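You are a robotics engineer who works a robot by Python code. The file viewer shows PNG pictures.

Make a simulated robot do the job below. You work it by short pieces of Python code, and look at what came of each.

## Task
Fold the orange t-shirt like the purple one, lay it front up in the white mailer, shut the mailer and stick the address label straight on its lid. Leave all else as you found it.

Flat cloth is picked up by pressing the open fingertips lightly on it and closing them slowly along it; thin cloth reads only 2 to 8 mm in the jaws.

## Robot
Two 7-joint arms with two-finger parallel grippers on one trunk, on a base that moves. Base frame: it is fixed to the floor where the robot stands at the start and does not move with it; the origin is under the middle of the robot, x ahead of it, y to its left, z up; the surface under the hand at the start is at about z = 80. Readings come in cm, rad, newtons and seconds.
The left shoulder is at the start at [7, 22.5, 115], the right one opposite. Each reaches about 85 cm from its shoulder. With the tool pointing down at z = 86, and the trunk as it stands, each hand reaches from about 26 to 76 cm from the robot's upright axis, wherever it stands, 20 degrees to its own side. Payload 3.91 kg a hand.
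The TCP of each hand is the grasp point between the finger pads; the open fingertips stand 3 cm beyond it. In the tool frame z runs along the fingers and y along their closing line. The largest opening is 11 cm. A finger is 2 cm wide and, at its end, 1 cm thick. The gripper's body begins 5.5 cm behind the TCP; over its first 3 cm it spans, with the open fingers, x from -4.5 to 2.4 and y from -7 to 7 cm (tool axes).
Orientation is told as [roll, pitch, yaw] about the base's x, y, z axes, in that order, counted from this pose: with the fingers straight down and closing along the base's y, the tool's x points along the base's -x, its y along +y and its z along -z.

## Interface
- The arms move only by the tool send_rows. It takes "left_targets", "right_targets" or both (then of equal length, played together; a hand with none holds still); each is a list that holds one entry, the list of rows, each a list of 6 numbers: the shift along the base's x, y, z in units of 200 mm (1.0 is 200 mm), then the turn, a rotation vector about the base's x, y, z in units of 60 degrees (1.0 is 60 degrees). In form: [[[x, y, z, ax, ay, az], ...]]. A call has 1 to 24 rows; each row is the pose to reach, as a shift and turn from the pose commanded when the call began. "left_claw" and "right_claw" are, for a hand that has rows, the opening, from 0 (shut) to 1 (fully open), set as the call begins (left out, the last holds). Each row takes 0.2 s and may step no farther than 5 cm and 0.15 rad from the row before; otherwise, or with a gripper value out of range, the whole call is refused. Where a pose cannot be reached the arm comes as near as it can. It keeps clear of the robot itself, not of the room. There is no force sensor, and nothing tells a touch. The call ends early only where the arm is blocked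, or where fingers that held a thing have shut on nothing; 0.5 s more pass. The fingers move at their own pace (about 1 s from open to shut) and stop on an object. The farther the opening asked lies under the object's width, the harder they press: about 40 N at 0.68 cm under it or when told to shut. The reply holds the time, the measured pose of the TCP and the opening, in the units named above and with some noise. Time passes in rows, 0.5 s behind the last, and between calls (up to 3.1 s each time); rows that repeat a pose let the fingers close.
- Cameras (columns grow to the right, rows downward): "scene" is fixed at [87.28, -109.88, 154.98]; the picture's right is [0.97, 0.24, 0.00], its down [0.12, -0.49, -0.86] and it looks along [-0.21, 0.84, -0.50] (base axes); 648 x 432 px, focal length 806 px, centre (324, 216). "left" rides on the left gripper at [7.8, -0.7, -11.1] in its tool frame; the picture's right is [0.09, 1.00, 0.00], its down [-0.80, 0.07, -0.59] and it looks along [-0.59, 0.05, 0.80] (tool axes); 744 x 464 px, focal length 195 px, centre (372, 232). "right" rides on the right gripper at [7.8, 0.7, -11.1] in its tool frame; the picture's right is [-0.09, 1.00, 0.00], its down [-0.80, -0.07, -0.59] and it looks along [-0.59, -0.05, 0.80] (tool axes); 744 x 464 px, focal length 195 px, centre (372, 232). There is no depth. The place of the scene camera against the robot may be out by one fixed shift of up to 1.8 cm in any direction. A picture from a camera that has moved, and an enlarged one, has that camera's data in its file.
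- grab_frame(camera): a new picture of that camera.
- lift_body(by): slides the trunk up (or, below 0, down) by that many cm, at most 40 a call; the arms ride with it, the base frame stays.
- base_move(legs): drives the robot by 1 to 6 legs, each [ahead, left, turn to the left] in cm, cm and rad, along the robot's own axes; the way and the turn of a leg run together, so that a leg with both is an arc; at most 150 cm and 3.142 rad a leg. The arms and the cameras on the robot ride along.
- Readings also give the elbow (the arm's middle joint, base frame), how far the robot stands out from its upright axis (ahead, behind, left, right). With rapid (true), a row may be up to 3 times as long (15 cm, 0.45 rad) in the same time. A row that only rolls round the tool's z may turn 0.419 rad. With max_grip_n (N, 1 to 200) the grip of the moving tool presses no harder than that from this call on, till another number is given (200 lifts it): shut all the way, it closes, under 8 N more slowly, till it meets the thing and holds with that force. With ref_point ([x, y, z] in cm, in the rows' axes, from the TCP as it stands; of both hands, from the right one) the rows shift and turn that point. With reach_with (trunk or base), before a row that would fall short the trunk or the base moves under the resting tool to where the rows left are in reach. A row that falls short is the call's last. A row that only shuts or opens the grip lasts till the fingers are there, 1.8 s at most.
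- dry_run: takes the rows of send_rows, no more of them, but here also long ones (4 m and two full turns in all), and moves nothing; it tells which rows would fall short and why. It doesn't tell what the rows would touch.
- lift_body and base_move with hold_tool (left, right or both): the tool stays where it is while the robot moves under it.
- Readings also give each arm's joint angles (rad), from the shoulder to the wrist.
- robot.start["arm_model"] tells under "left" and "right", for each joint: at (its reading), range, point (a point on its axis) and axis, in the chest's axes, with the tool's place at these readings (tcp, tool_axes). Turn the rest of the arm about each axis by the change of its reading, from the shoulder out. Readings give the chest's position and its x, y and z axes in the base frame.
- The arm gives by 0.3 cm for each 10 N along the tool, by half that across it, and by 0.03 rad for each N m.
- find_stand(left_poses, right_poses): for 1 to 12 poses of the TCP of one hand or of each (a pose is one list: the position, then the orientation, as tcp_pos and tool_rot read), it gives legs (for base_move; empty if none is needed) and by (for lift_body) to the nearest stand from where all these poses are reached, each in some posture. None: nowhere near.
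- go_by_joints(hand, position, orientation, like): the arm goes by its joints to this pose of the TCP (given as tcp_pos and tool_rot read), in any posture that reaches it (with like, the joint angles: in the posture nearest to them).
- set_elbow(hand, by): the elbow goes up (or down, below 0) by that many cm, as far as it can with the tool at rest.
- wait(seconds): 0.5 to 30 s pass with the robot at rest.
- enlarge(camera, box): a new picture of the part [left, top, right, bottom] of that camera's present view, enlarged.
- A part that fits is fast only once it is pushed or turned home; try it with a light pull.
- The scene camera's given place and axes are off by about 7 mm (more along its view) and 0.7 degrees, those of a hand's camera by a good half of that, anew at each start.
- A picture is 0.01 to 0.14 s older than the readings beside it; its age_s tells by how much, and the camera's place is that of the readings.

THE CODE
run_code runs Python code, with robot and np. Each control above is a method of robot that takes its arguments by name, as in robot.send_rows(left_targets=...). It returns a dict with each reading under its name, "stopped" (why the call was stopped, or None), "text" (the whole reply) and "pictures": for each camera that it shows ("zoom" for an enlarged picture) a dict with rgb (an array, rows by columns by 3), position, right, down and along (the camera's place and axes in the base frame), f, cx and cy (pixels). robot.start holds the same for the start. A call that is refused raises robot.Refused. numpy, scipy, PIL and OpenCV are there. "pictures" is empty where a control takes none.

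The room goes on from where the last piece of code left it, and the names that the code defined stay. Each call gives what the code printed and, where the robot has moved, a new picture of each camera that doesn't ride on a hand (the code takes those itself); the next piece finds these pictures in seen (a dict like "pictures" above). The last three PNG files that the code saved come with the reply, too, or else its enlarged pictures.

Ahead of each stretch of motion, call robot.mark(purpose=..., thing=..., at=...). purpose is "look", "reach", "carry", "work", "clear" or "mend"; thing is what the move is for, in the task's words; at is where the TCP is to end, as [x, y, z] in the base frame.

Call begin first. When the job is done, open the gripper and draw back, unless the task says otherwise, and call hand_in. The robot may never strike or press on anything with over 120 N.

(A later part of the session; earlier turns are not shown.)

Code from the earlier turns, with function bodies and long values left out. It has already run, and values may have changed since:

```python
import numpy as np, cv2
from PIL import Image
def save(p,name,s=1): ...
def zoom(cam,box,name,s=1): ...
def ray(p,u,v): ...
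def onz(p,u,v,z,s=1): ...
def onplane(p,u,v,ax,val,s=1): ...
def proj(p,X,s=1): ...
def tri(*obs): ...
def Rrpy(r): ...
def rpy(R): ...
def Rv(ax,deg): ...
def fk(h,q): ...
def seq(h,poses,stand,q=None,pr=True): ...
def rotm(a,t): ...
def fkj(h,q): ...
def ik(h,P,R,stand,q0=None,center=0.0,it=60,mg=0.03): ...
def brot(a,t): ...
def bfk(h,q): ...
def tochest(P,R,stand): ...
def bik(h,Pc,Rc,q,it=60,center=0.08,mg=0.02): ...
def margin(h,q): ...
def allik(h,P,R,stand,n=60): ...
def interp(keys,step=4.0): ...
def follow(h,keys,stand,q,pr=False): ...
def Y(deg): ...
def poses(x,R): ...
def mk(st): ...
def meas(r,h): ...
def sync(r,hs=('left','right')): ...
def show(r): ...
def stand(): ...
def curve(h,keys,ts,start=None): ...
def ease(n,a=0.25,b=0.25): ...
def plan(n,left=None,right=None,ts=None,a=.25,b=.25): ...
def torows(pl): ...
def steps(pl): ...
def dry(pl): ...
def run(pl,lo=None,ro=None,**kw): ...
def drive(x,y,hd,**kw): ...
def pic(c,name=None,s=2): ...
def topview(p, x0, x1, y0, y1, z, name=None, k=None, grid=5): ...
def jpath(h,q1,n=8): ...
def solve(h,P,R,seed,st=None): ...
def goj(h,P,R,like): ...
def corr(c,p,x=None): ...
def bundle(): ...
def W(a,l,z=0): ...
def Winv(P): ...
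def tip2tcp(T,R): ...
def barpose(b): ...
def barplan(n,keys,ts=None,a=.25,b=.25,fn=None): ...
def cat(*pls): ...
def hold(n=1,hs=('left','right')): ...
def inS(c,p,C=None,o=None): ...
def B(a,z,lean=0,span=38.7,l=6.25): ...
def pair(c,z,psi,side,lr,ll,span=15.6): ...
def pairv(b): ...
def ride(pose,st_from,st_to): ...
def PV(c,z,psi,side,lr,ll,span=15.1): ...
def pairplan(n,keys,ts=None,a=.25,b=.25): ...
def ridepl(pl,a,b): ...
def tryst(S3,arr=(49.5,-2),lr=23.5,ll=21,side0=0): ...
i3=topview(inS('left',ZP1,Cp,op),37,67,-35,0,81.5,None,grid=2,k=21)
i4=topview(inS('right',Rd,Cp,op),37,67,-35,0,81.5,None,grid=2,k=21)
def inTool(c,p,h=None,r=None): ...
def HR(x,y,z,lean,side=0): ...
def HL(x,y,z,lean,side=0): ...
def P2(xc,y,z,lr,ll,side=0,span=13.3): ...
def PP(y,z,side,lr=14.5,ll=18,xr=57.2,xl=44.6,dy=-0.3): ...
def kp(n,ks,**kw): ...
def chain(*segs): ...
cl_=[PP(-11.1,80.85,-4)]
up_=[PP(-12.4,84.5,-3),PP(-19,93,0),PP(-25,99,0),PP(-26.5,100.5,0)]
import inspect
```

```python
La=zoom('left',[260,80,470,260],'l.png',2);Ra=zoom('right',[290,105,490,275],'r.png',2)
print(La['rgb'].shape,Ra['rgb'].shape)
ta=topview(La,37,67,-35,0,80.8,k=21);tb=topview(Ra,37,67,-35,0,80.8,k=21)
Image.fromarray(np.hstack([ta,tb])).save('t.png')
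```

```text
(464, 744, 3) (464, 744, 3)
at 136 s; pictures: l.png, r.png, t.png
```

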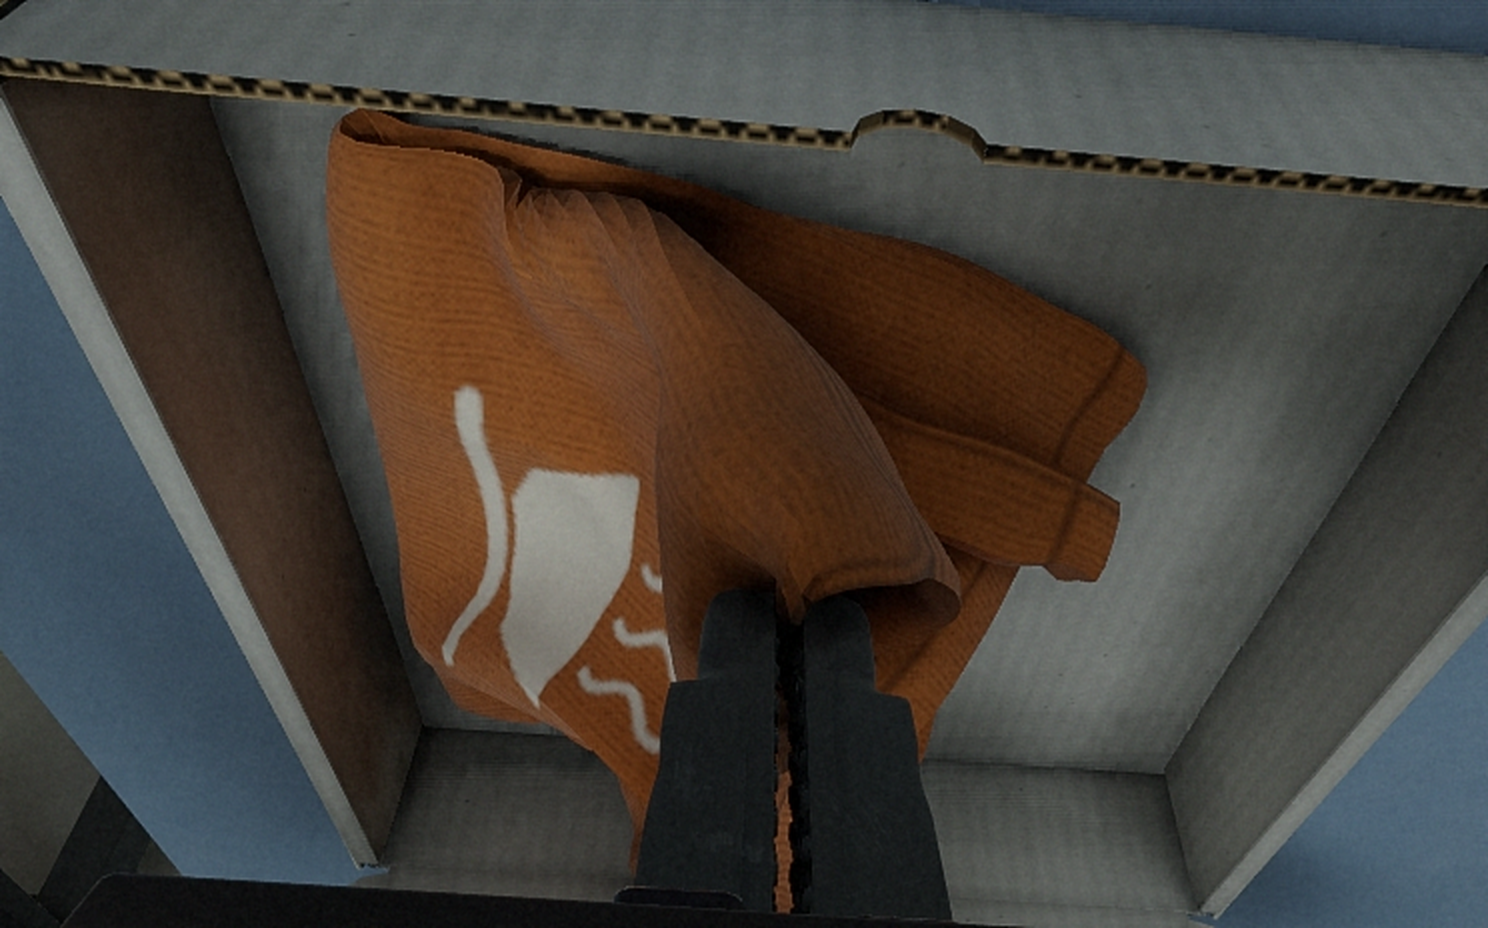

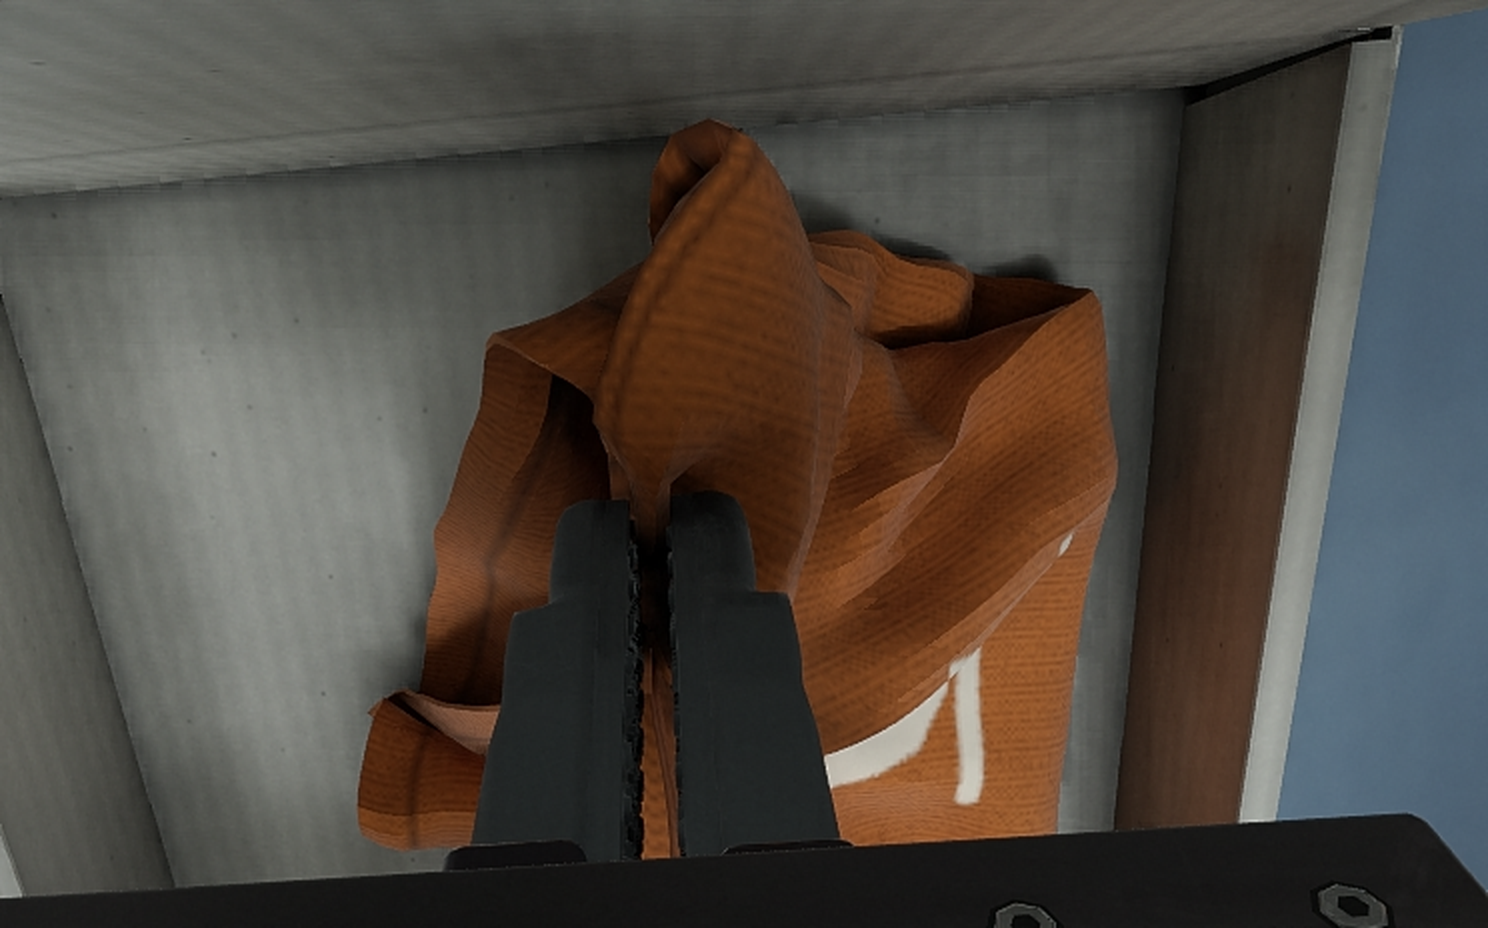

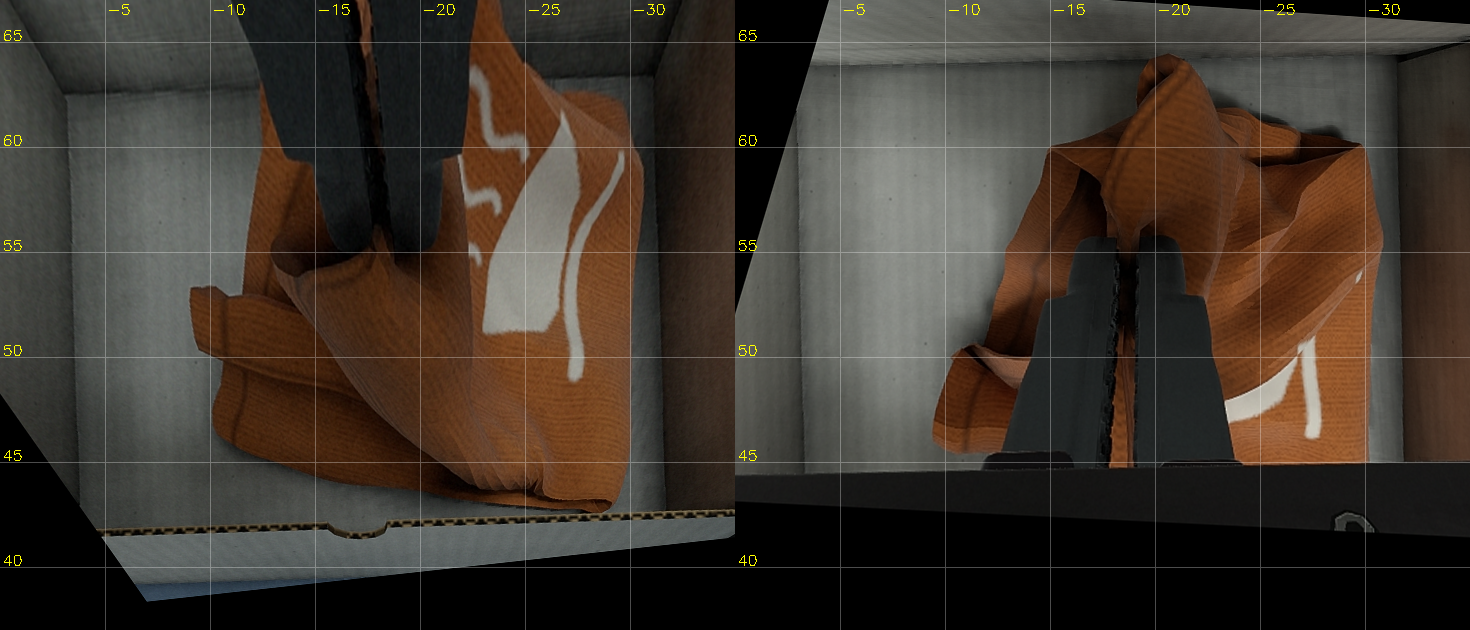

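```python
Sa=zoom('scene',[140,200,300,360],'s.png',2)
for y in (-18,-19,-20,-21):
    print(y,onplane(Ra,710,125,1,y,2).round(2))
print('hem corner',[onz(Ra,490,340,z,2).round(1) for z in (81,84,87,90)])
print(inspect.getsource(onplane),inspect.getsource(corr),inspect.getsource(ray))
print(Sa['rgb'].shape)
```

```text
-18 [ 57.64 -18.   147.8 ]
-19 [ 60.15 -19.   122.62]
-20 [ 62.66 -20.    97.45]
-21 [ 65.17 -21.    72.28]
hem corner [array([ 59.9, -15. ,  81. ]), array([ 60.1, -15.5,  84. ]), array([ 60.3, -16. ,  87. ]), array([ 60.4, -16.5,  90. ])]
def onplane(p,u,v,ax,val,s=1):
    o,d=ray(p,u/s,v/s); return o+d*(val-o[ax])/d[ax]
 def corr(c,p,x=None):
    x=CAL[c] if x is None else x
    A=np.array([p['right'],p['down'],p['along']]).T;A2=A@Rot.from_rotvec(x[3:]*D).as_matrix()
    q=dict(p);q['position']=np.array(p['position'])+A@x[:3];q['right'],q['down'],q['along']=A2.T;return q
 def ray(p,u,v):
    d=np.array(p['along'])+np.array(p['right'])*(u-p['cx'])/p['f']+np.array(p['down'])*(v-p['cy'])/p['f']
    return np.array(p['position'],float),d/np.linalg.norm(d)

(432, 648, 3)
at 136 s; pictures: s.png
```

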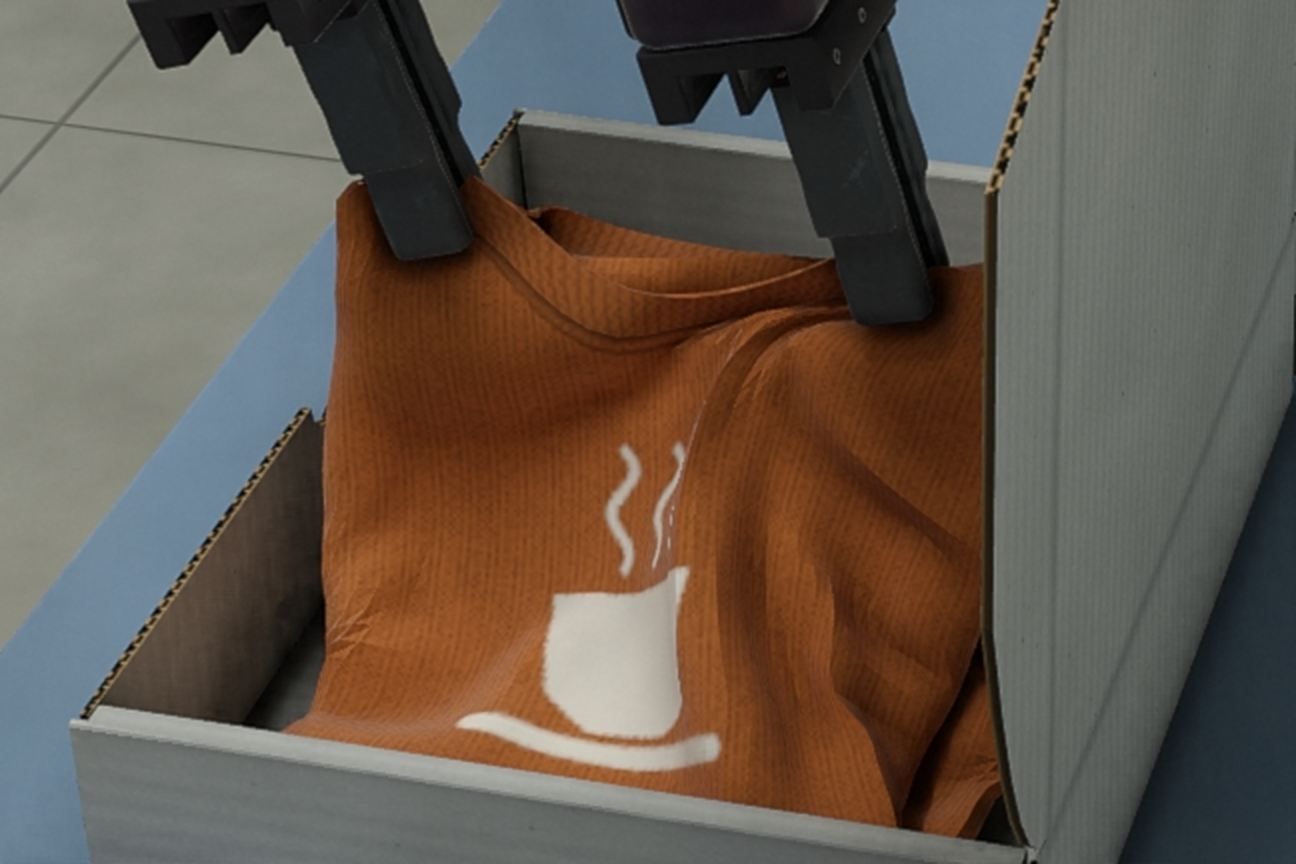

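```python
print(onplane(Sa,337,200,1,-17.5,2))
lb=[PP(-15.2,88.8,-5,xr=56.7,ll=19),PP(-10.4,81.9,-12,xr=56.2,ll=20)]
pl=kp(11,lb,a=.3,b=.35);d=dry(pl)
if 'every row' in d['text']:
    robot.mark(purpose='mend',thing='orange t-shirt',at=[float(v) for v in lb[-1]['right'][0]])
    r=run(pl)
    a=zoom('left',[220,130,520,300],'l.png',2);b=zoom('right',[290,90,640,320],'r.png',2);c=zoom('scene',[100,200,330,390],'s.png',2)
```

```text
[ 40.22 -17.5   92.53]
 step left 1.73 0.026
 step right 1.73 0.026
every row is in reach
t 139.4 stopped: None base [2.39, -36.03, 0.565] chest 120.51
  left [ 43.62 -10.1   84.7 ] [-12.78 -19.6    5.39] open 0.24 dP [0.03 0.04 0.04] dR [-0.02 -0.05 -0.15] q [ 1.65  0.42 -2.05  1.74 -0.72 -0.1   2.34]
  right [55.44 -9.81 84.8 ] [  11.97   14.32 -175.73] open 0.45 dP [-0.03  0.    0.06] dR [ 0.41 -0.12  0.1 ] q [ 1.66 -0.11 -2.24  0.96 -1.27  0.21  0.04]
at 139 s; pictures: scene, l.png, r.png, s.png
```

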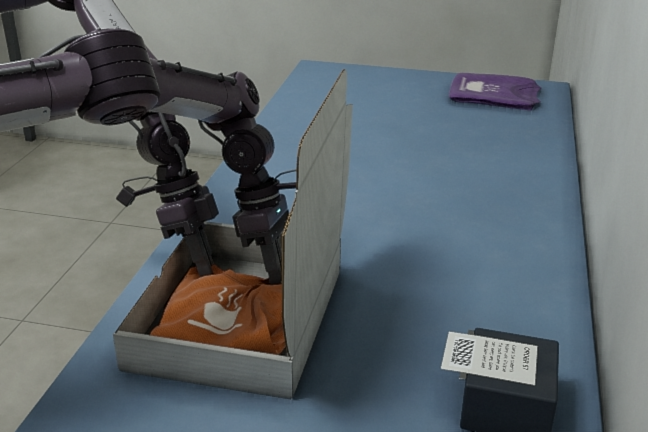

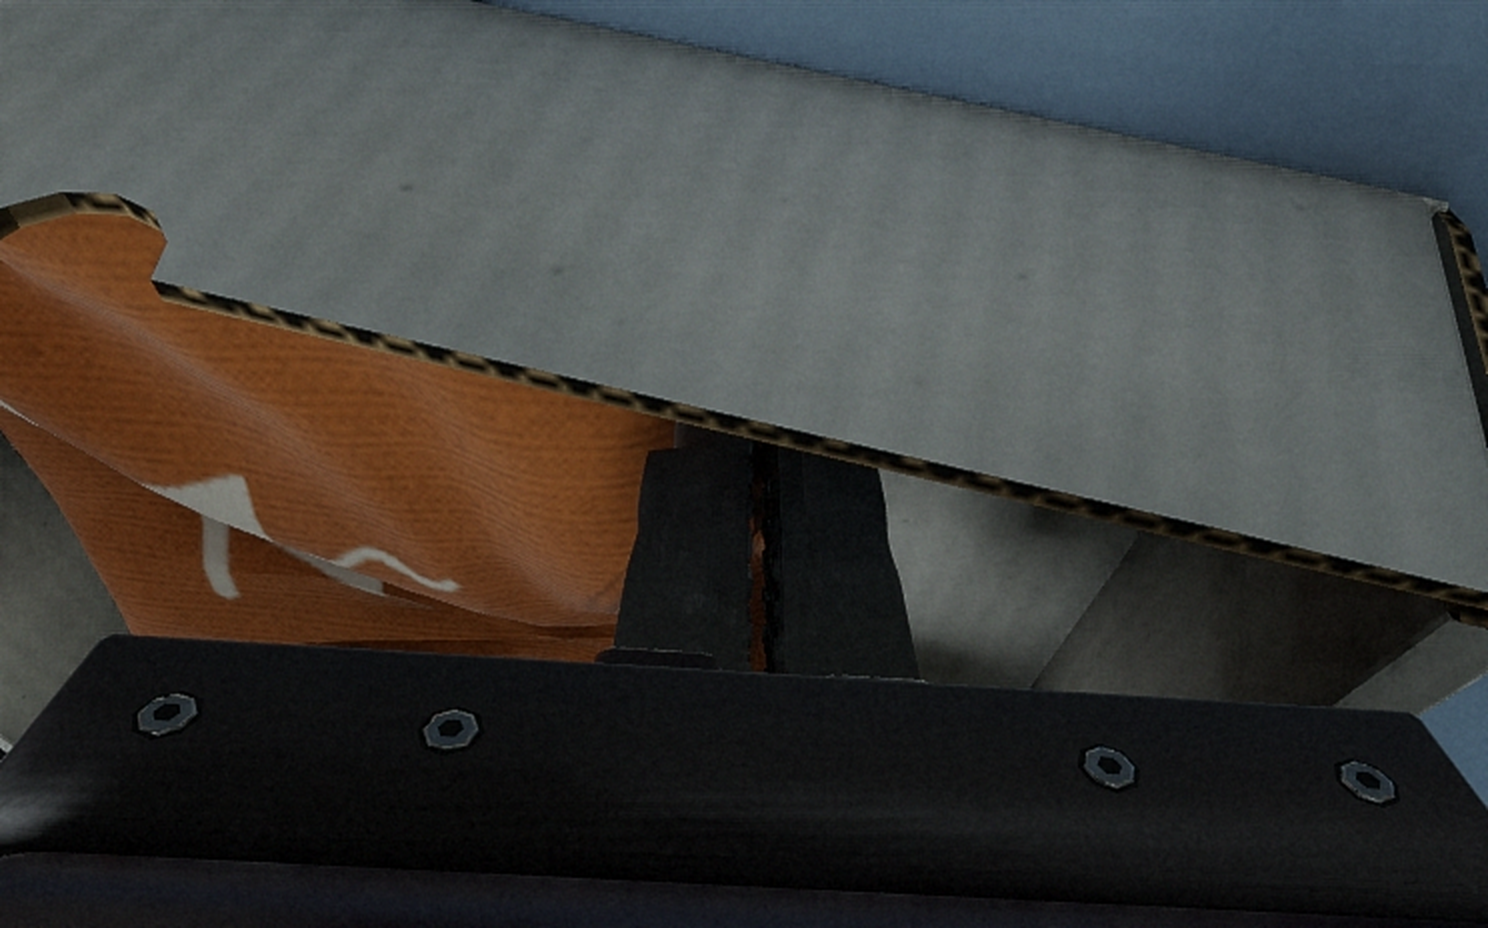

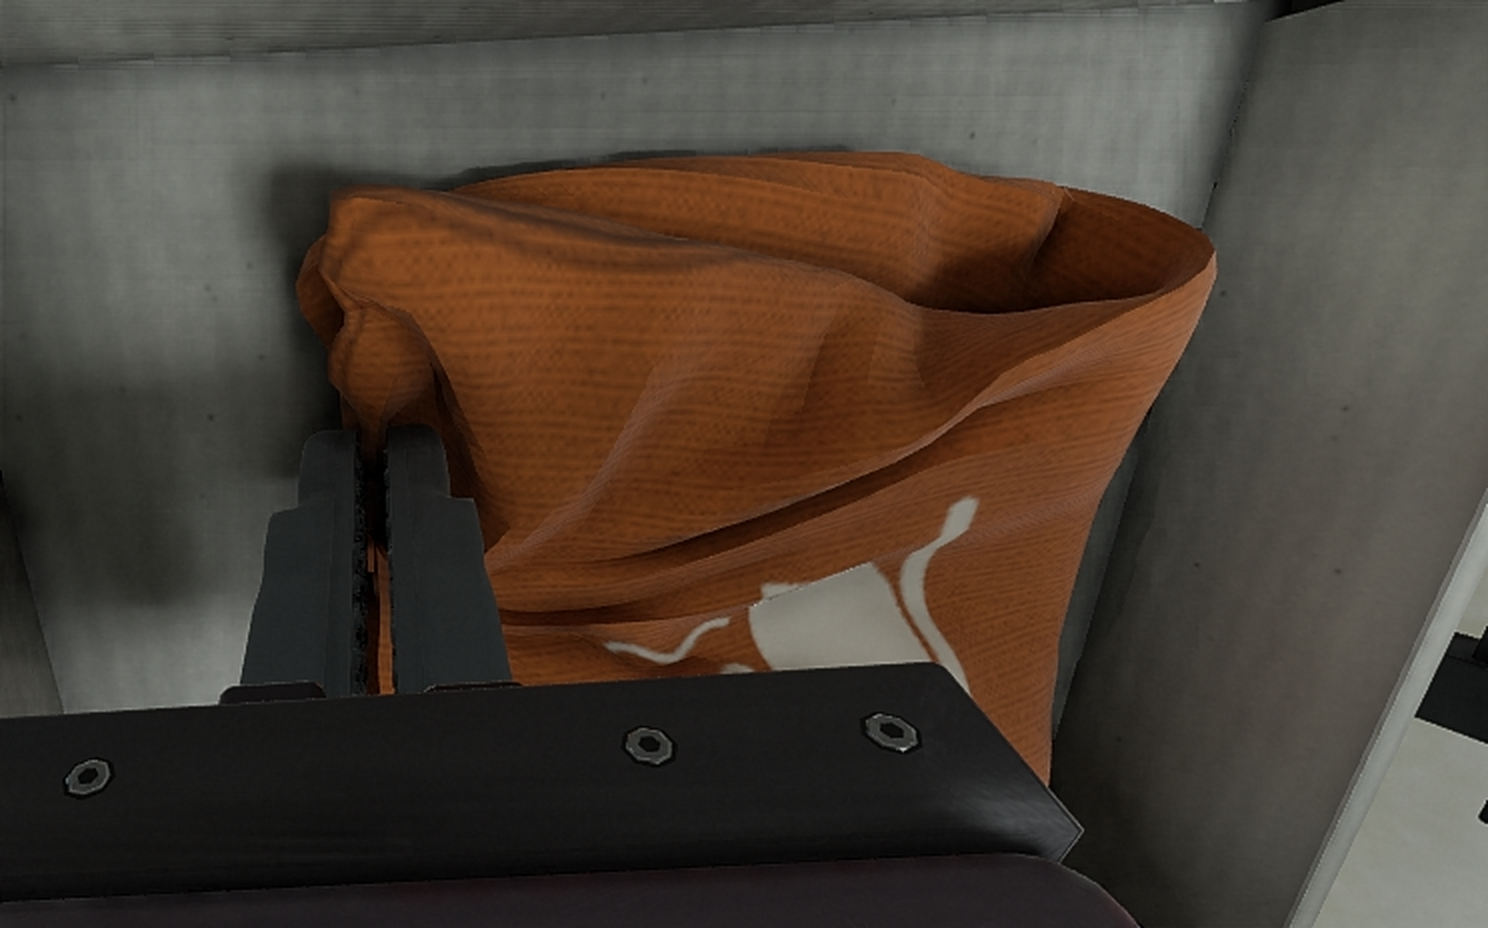

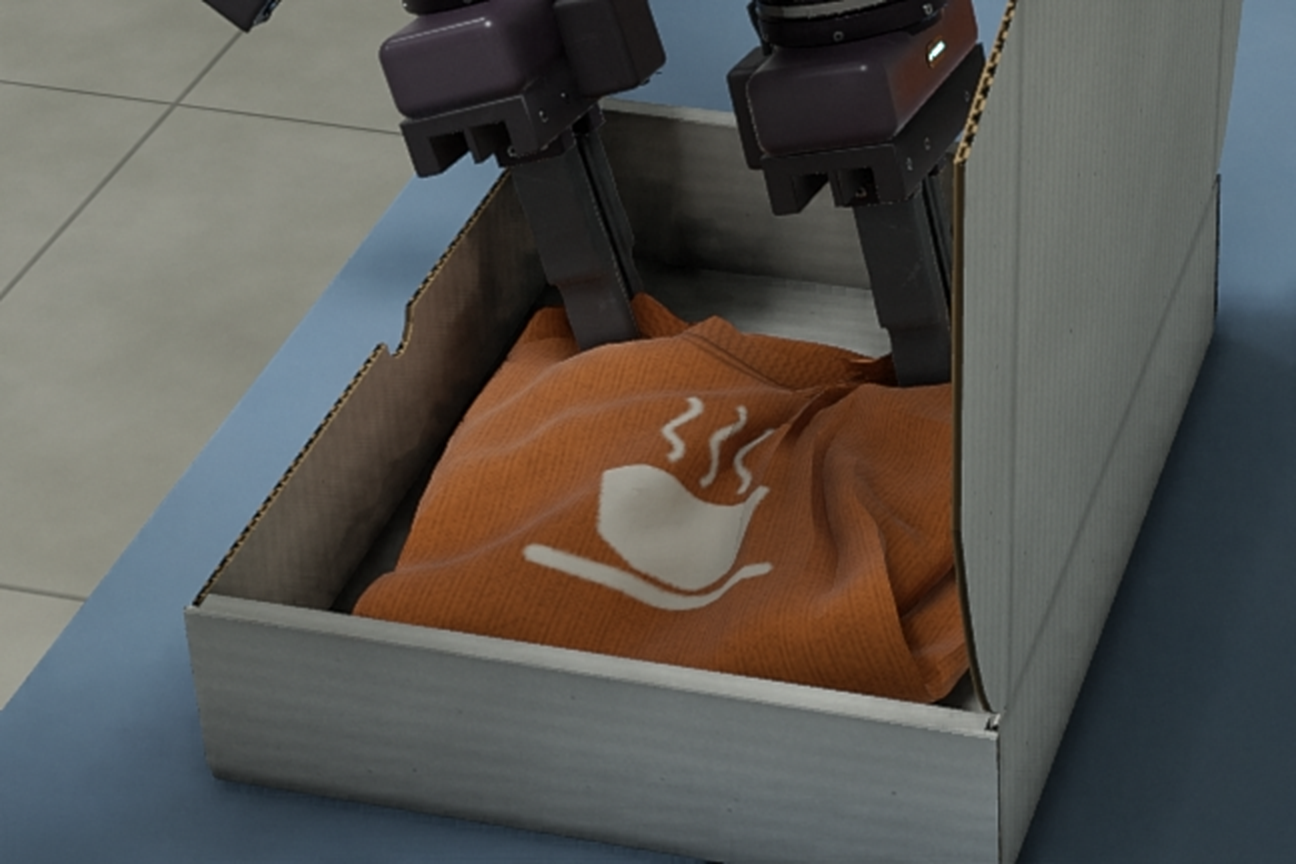

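```python
print(onplane(corr('scene',Sa),337,200,1,-17.5,2))
cs=corr('scene',c);rb=corr('right',b)
for nm,u,v in (('near sh',535,312),('near fold',358,605),('near mid',430,470)):
    print(nm,[onz(cs,u,v,z,2).round(1) for z in (81.3,82.3)])
for nm,u,v in (('far sh',345,190),('loop',1213,250),('hemside',910,155),('fold mid',1060,640),('hem',300,285)):
    print(nm,[onz(rb,u,v,z,2).round(1) for z in (81,82,83.5)])
ta=topview(cs,37,67,-35,0,82,k=21);tb=topview(rb,37,67,-35,0,81.5,k=21)
Image.fromarray(np.hstack([ta,tb])).save('t.png')
```

```text
[ 40.71 -17.5   92.59]
near sh [array([40.5, -8.6, 81.3]), array([ 41.2, -10. ,  82.3])]
near fold [array([ 41.5, -25.6,  81.3]), array([ 42.1, -26.7,  82.3])]
near mid [array([ 40.7, -18.3,  81.3]), array([ 41.4, -19.6,  82.3])]
far sh [array([ 61.4, -10.4,  81. ]), array([ 61.4, -10.3,  82. ]), array([ 61.2, -10. ,  83.5])]
loop [array([ 59.2, -31.4,  81. ]), array([ 59.3, -30. ,  82. ]), array([ 59.4, -27.8,  83.5])]
hemside [array([ 61.6, -22.6,  81. ]), array([ 61.5, -21.7,  82. ]), array([ 61.4, -20.4,  83.5])]
fold mid [array([ 48.9, -30.3,  81. ]), array([ 49.6, -28.9,  82. ]), array([ 50.6, -26.9,  83.5])]
hem [array([59.8, -9.4, 81. ]), array([59.8, -9.3, 82. ]), array([59.9, -9.2, 83.5])]
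at 139 s; pictures: t.png
```

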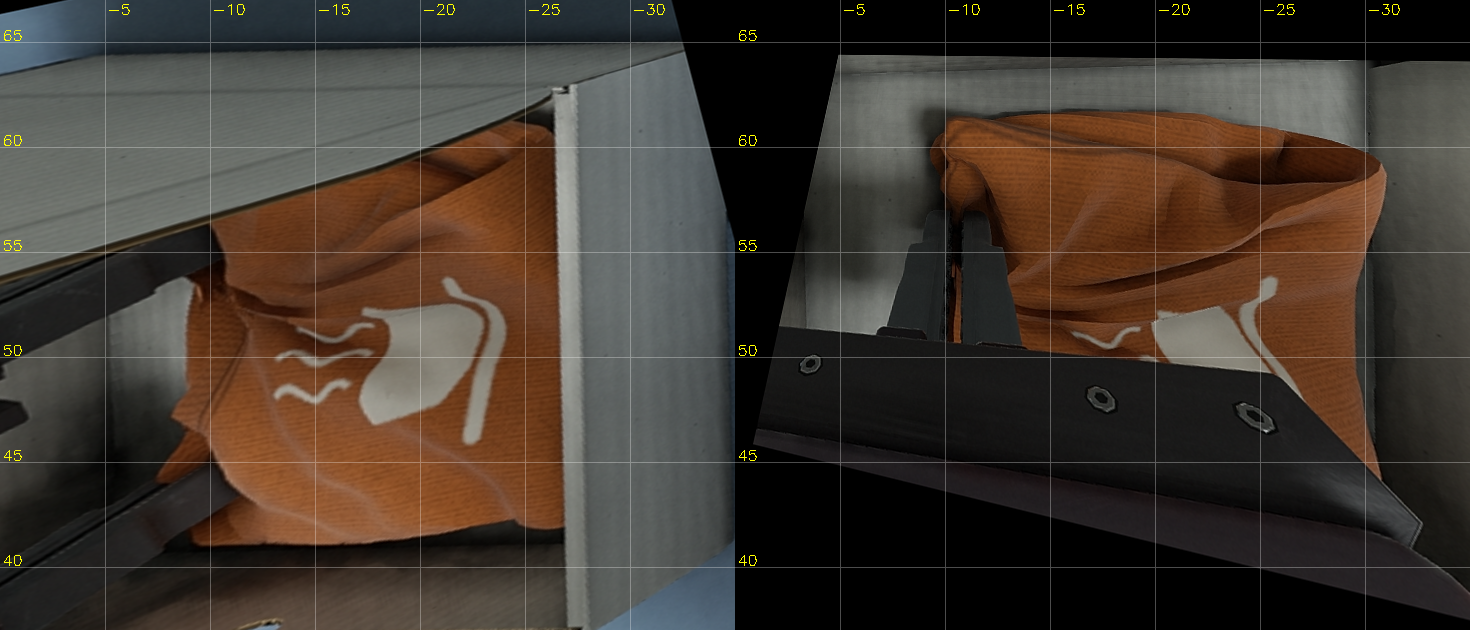

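```python
e1=[PP(-9.7,81.85,-12,xr=57.0,xl=45.4,ll=20)]
robot.mark(purpose='mend',thing='orange t-shirt',at=[float(v) for v in e1[-1]['right'][0]])
r=run(kp(3,e1,a=.4,b=.4))
vw=pairv(PV((50,-18),101,1.2,0,23.5,12,18))
print(vw)
rt=[PP(-9.3,82.6,-12,xr=57.0,xl=45.3,ll=20),PP(-8.3,88,-8,xr=57.0,xl=44.2,ll=18),vw]
robot.mark(purpose='clear',thing='orange t-shirt',at=[float(v) for v in vw['right'][0]])
pl=cat(hold(2,['left','right']),kp(12,rt,a=.35,b=.3));d=dry(pl)
if 'every row' in d['text']:
    r=run(pl,lo=2.5,ro=2.5)
    Lv=zoom('left',[250,70,510,270],'l.png',2);Rv_=zoom('right',[240,120,520,290],'r.png',2);Sv=zoom('scene',[100,200,330,390],'s.png',2)
```

```text
t 140.2 stopped: None base [2.39, -36.03, 0.565] chest 120.51
  left [44.36 -9.46 84.64] [-12.89 -19.6    5.39] open 0.24 dP [-0.02 -0.02  0.03] dR [-0.13 -0.06 -0.19] q [ 1.64  0.41 -2.05  1.71 -0.72 -0.08  2.33]
  right [56.27 -9.11 84.78] [  12.2    14.21 -175.73] open 0.45 dP [0.02 0.   0.09] dR [ 0.18 -0.02  0.04] q [ 1.64 -0.15 -2.26  0.87 -1.27  0.24 -0.01]
{'right': (array([ 57.8 , -17.84, 103.75]), array([[ 0.92,  0.02,  0.4 ],
       [ 0.02, -1.  ,  0.01],
       [ 0.4 , -0.  , -0.92]])), 'left': (array([ 40.38, -18.2 , 103.93]), array([[-0.98, -0.02,  0.21],
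       [-0.02,  1.  ,  0.  ],
       [-0.21,  0.  , -0.98]]))}
 step left 2.78 0.034
 step right 2.73 0.032
every row is in reach
t 148.9 stopped: None base [2.39, -36.03, 0.565] chest 120.52
  left [ 40.36 -18.26 103.92] [  0.   -12.2    1.09] open 2.45 dP [-0.02 -0.06 -0.01] dR [ 0.   -0.2  -0.11] q [ 2.07  0.17 -1.75  1.87 -1.25  0.24  2.76]
  right [ 57.78 -17.86 103.82] [  -0.11   23.72 -178.59] open 2.55 dP [-0.02 -0.02  0.07] dR [ 0.11 -0.22  0.25] q [ 2.17  0.38 -2.12  1.69 -1.29  0.1   0.19]
at 149 s; pictures: scene, l.png, r.png, s.png
```

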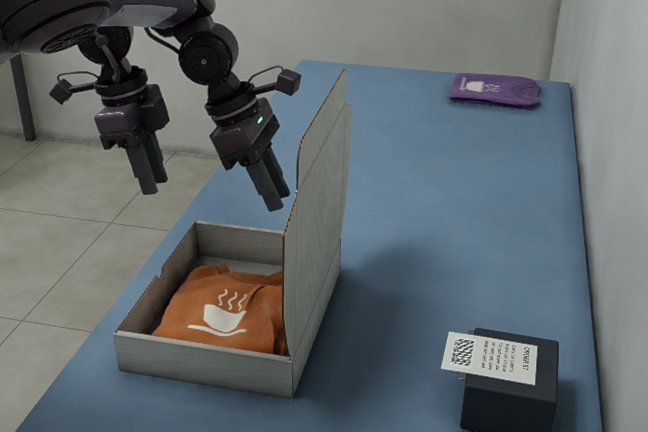

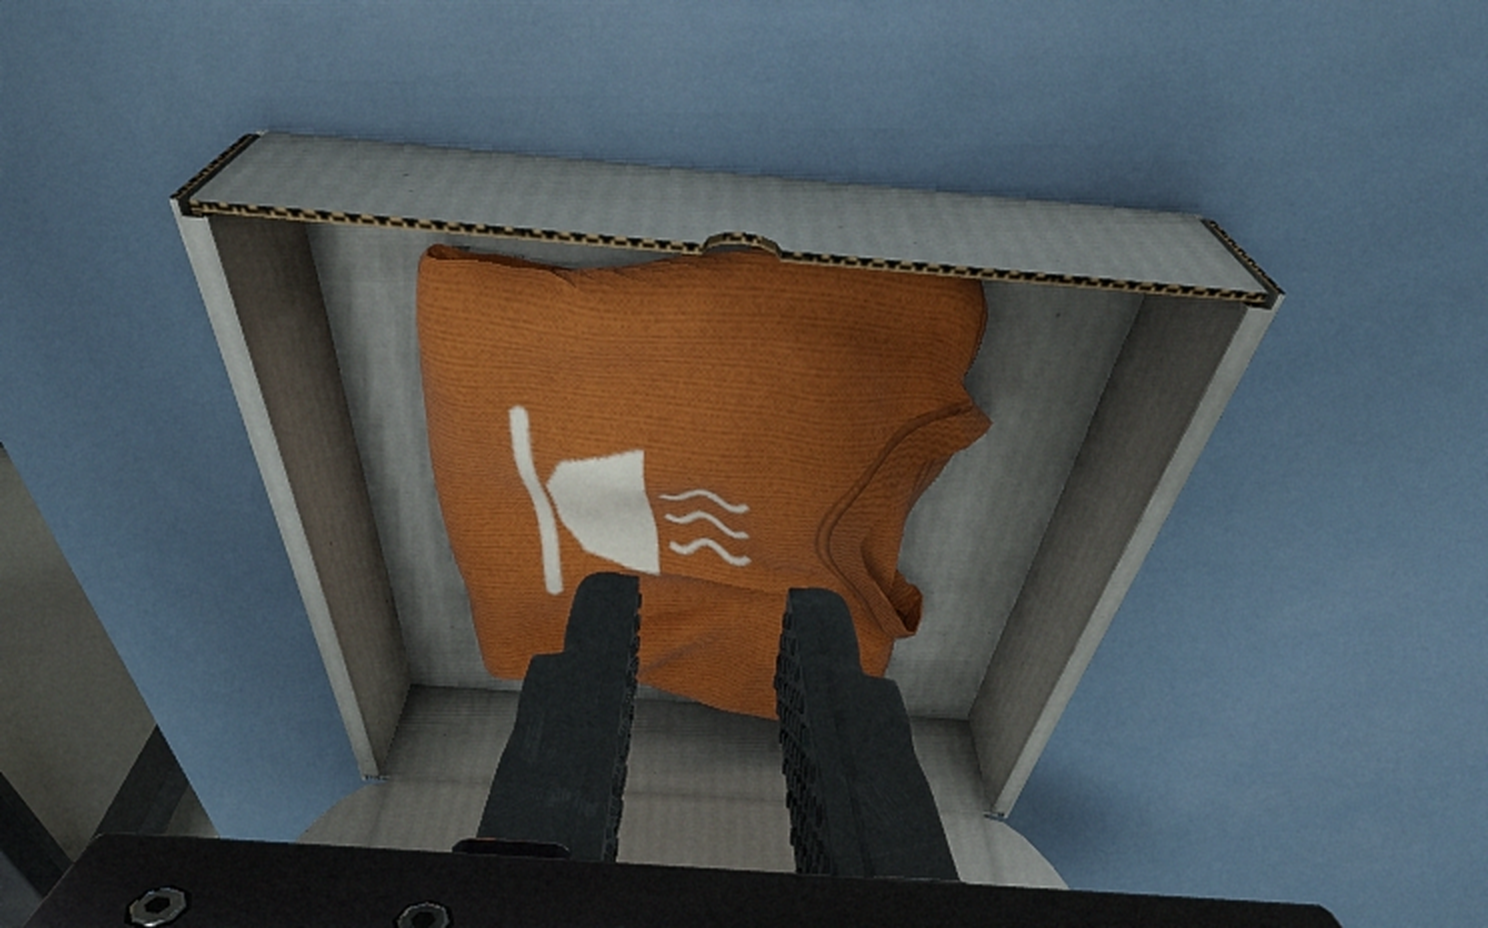

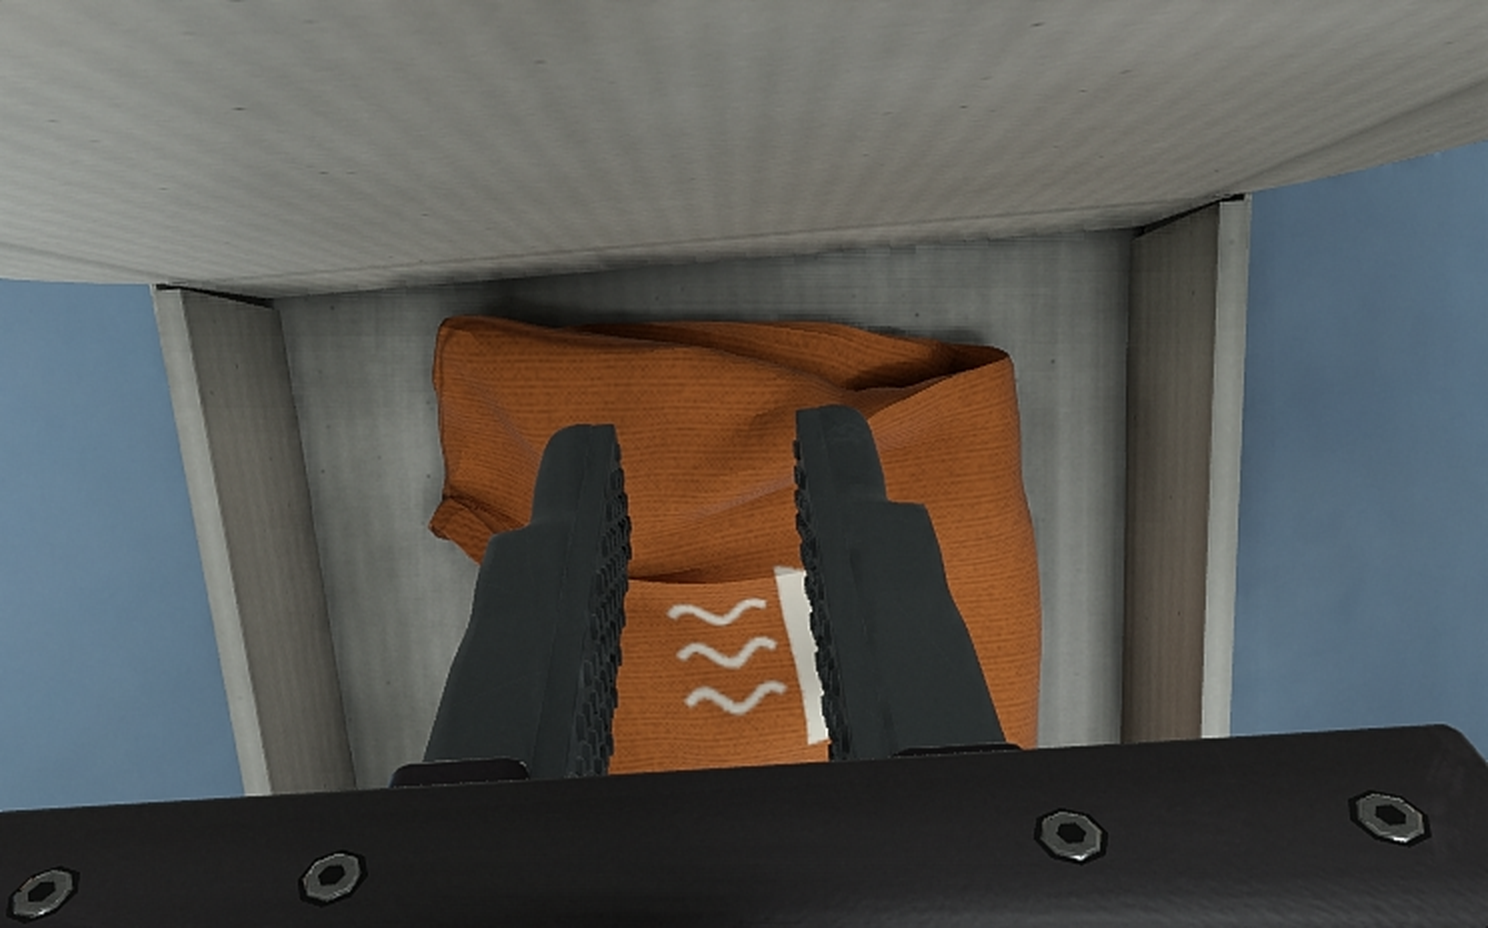

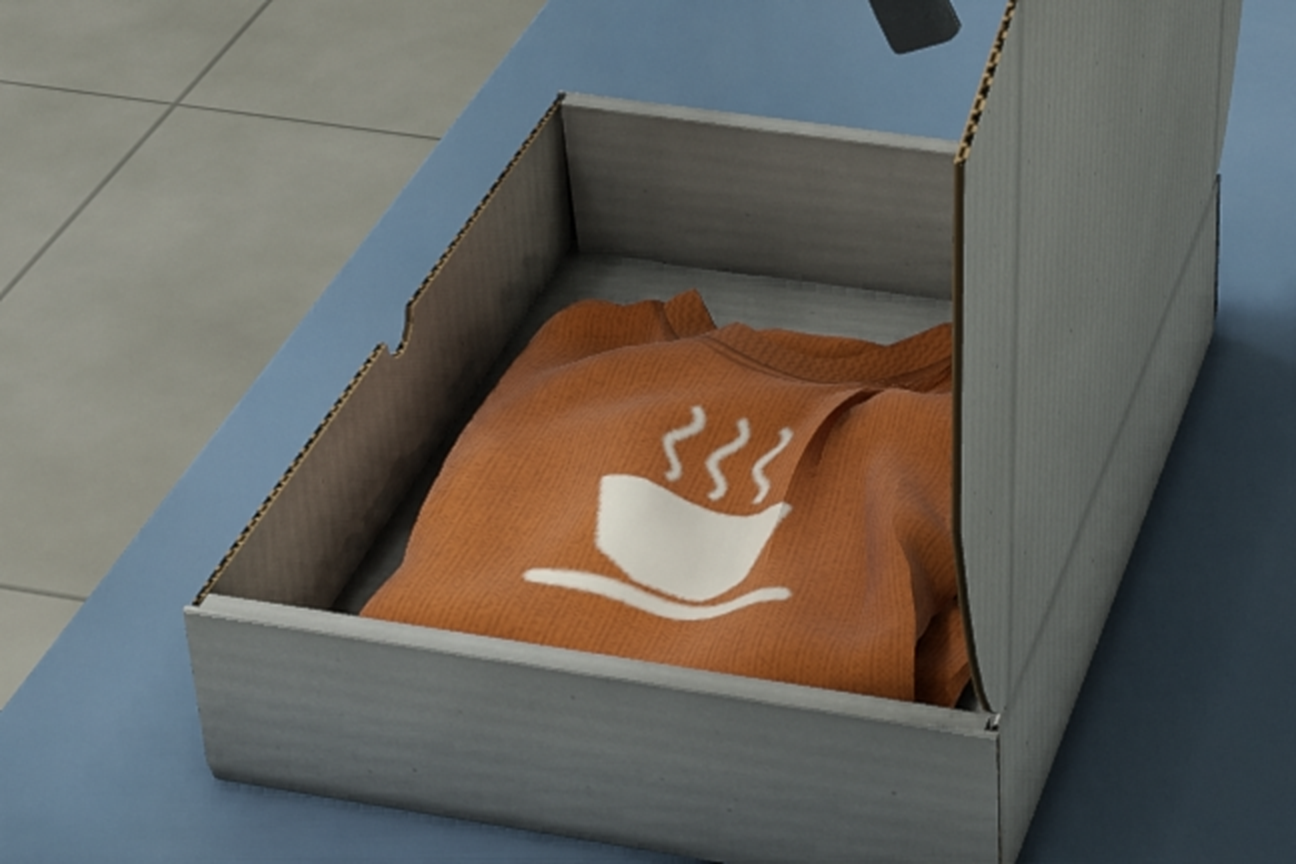

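```python
cs=corr('scene',Sv);rb=corr('right',Rv_);lb_=corr('left',Lv)
ta=topview(lb_,37,67,-35,0,81.3,k=21);tb=topview(rb,37,67,-35,0,81.3,k=21)
Image.fromarray(np.hstack([ta,tb])).save('t.png')
tc=topview(cs,37,67,-35,0,81.6,k=21)
Image.fromarray(np.hstack([i3,i4])).save('p.png')
Image.fromarray(tc).save('s.png')
print('steam',tri((lb_,745,508,2),(rb,688,703,2),(cs,697,408,2)))
print('cup',tri((lb_,641,452,2),(cs,603,477,2)))
print('collar tip',tri((lb_,990,425,2),(cs,695,290,2)))
print('collar far',tri((lb_,921,597,2),(rb,432,524,2)))
print('saucer',tri((lb_,518,410,2),(cs,527,576,2)),tri((lb_,556,592,2),(cs,788,594,2)))
```

```text
steam (array([ 49.63, -16.33,  84.04]), [0.02, 0.06, 0.05])
cup (array([ 47.84, -20.36,  83.8 ]), [0.0, 0.0])
collar tip (array([46.21, -7.71, 82.56]), [0.08, 0.08])
collar far (array([55.65, -7.35, 80.67]), [0.06, 0.06])
saucer (array([ 47.06, -24.86,  83.06]), [0.04, 0.04]) (array([ 55.2 , -23.71,  83.08]), [0.0, 0.0])
at 149 s; pictures: t.png, p.png, s.png
```

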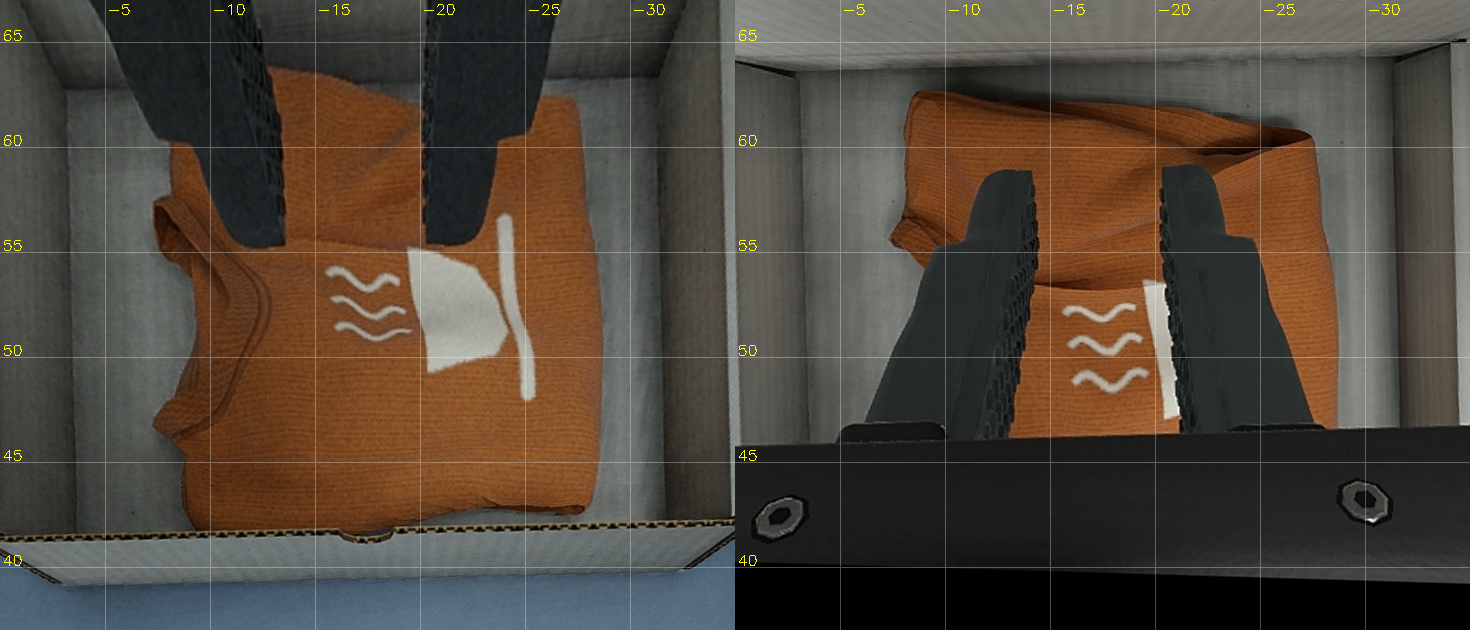

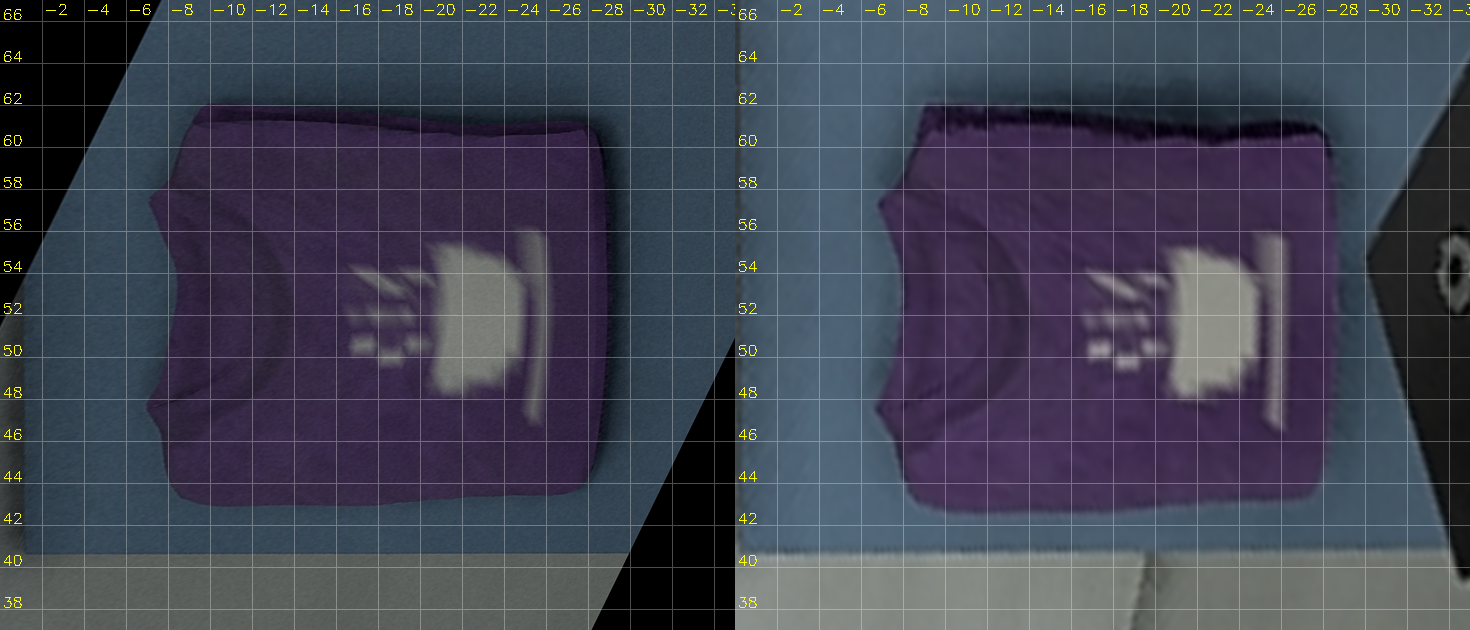

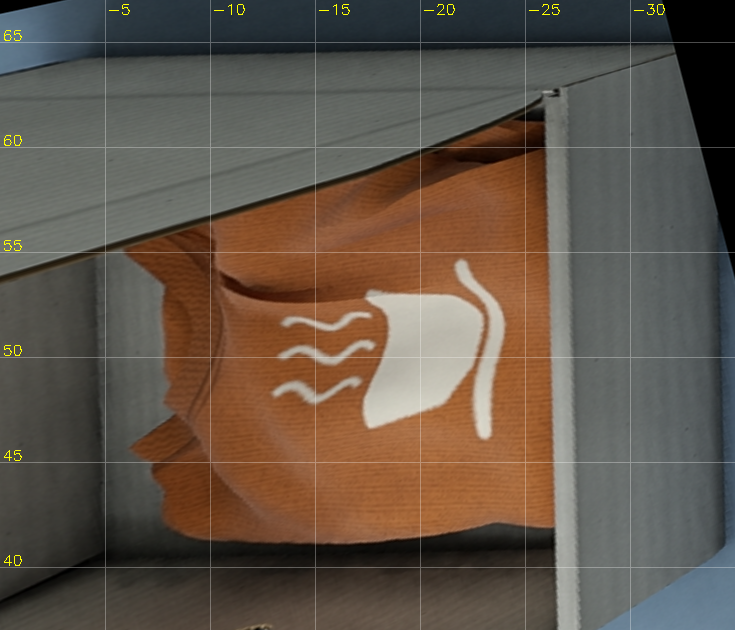

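```python
pics={k:v for k,v in globals().items() if isinstance(v,dict) and 'rgb' in v}
Pp=np.array([83,86.5,82.])
for k,p in pics.items():
    d=Pp-np.array(p['position']);z=d@np.array(p['along'])
    if z>0:
        u=p['cx']+p['f']*(d@np.array(p['right']))/z;v=p['cy']+p['f']*(d@np.array(p['down']))/z
        H,W=p['rgb'].shape[:2]
        if 0<u<W and 0<v<H: print(k,np.round(p['position']),round(u),round(v),'px/cm',round(p['f']/z,1))
Zp=zoom('scene',[440,55,550,125],'s.png',2)
```

```text
L0 [ 29.   4. 122.] 593 303 px/cm 2.8
S0 [  87. -110.  155.] 493 82 px/cm 4.0
p [  87. -110.  155.] 493 82 px/cm 4.0
Zp [  87. -110.  155.] 307 171 px/cm 23.0
Zb [  87. -110.  155.] 592 39 px/cm 4.8
Zp2 [ 29.   4. 122.] 362 255 px/cm 17.6
Zt [  87. -110.  155.] 493 82 px/cm 4.0
L1 [ 38.  47. 128.] 577 202 px/cm 3.8
ZP1 [ 38.  47. 128.] 379 281 px/cm 15.9
S4 [  87. -110.  155.] 579 178 px/cm 8.6
s [  87. -110.  155.] 493 82 px/cm 4.0
cb [  87. -108.  154.] 594 42 px/cm 4.8
Lb [ 39.  50. 108.] 664 227 px/cm 5.6
Rb [ 68.  34. 110.] 72 240 px/cm 5.8
Ld [ 44.  56. 120.] 592 144 px/cm 4.9
Rd [ 70.  42. 126.] 194 241 px/cm 4.2
Sd [  87. -110.  155.] 616 195 px/cm 10.8
Le [ 29.  -5. 120.] 611 244 px/cm 2.7
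Se [  87. -110.  155.] 576 49 px/cm 4.6
Lg [ 33. -30.  93.] 684 262 px/cm 2.9
lg [ 32. -30.  93.] 684 256 px/cm 2.9
at 149 s; pictures: s.png
```

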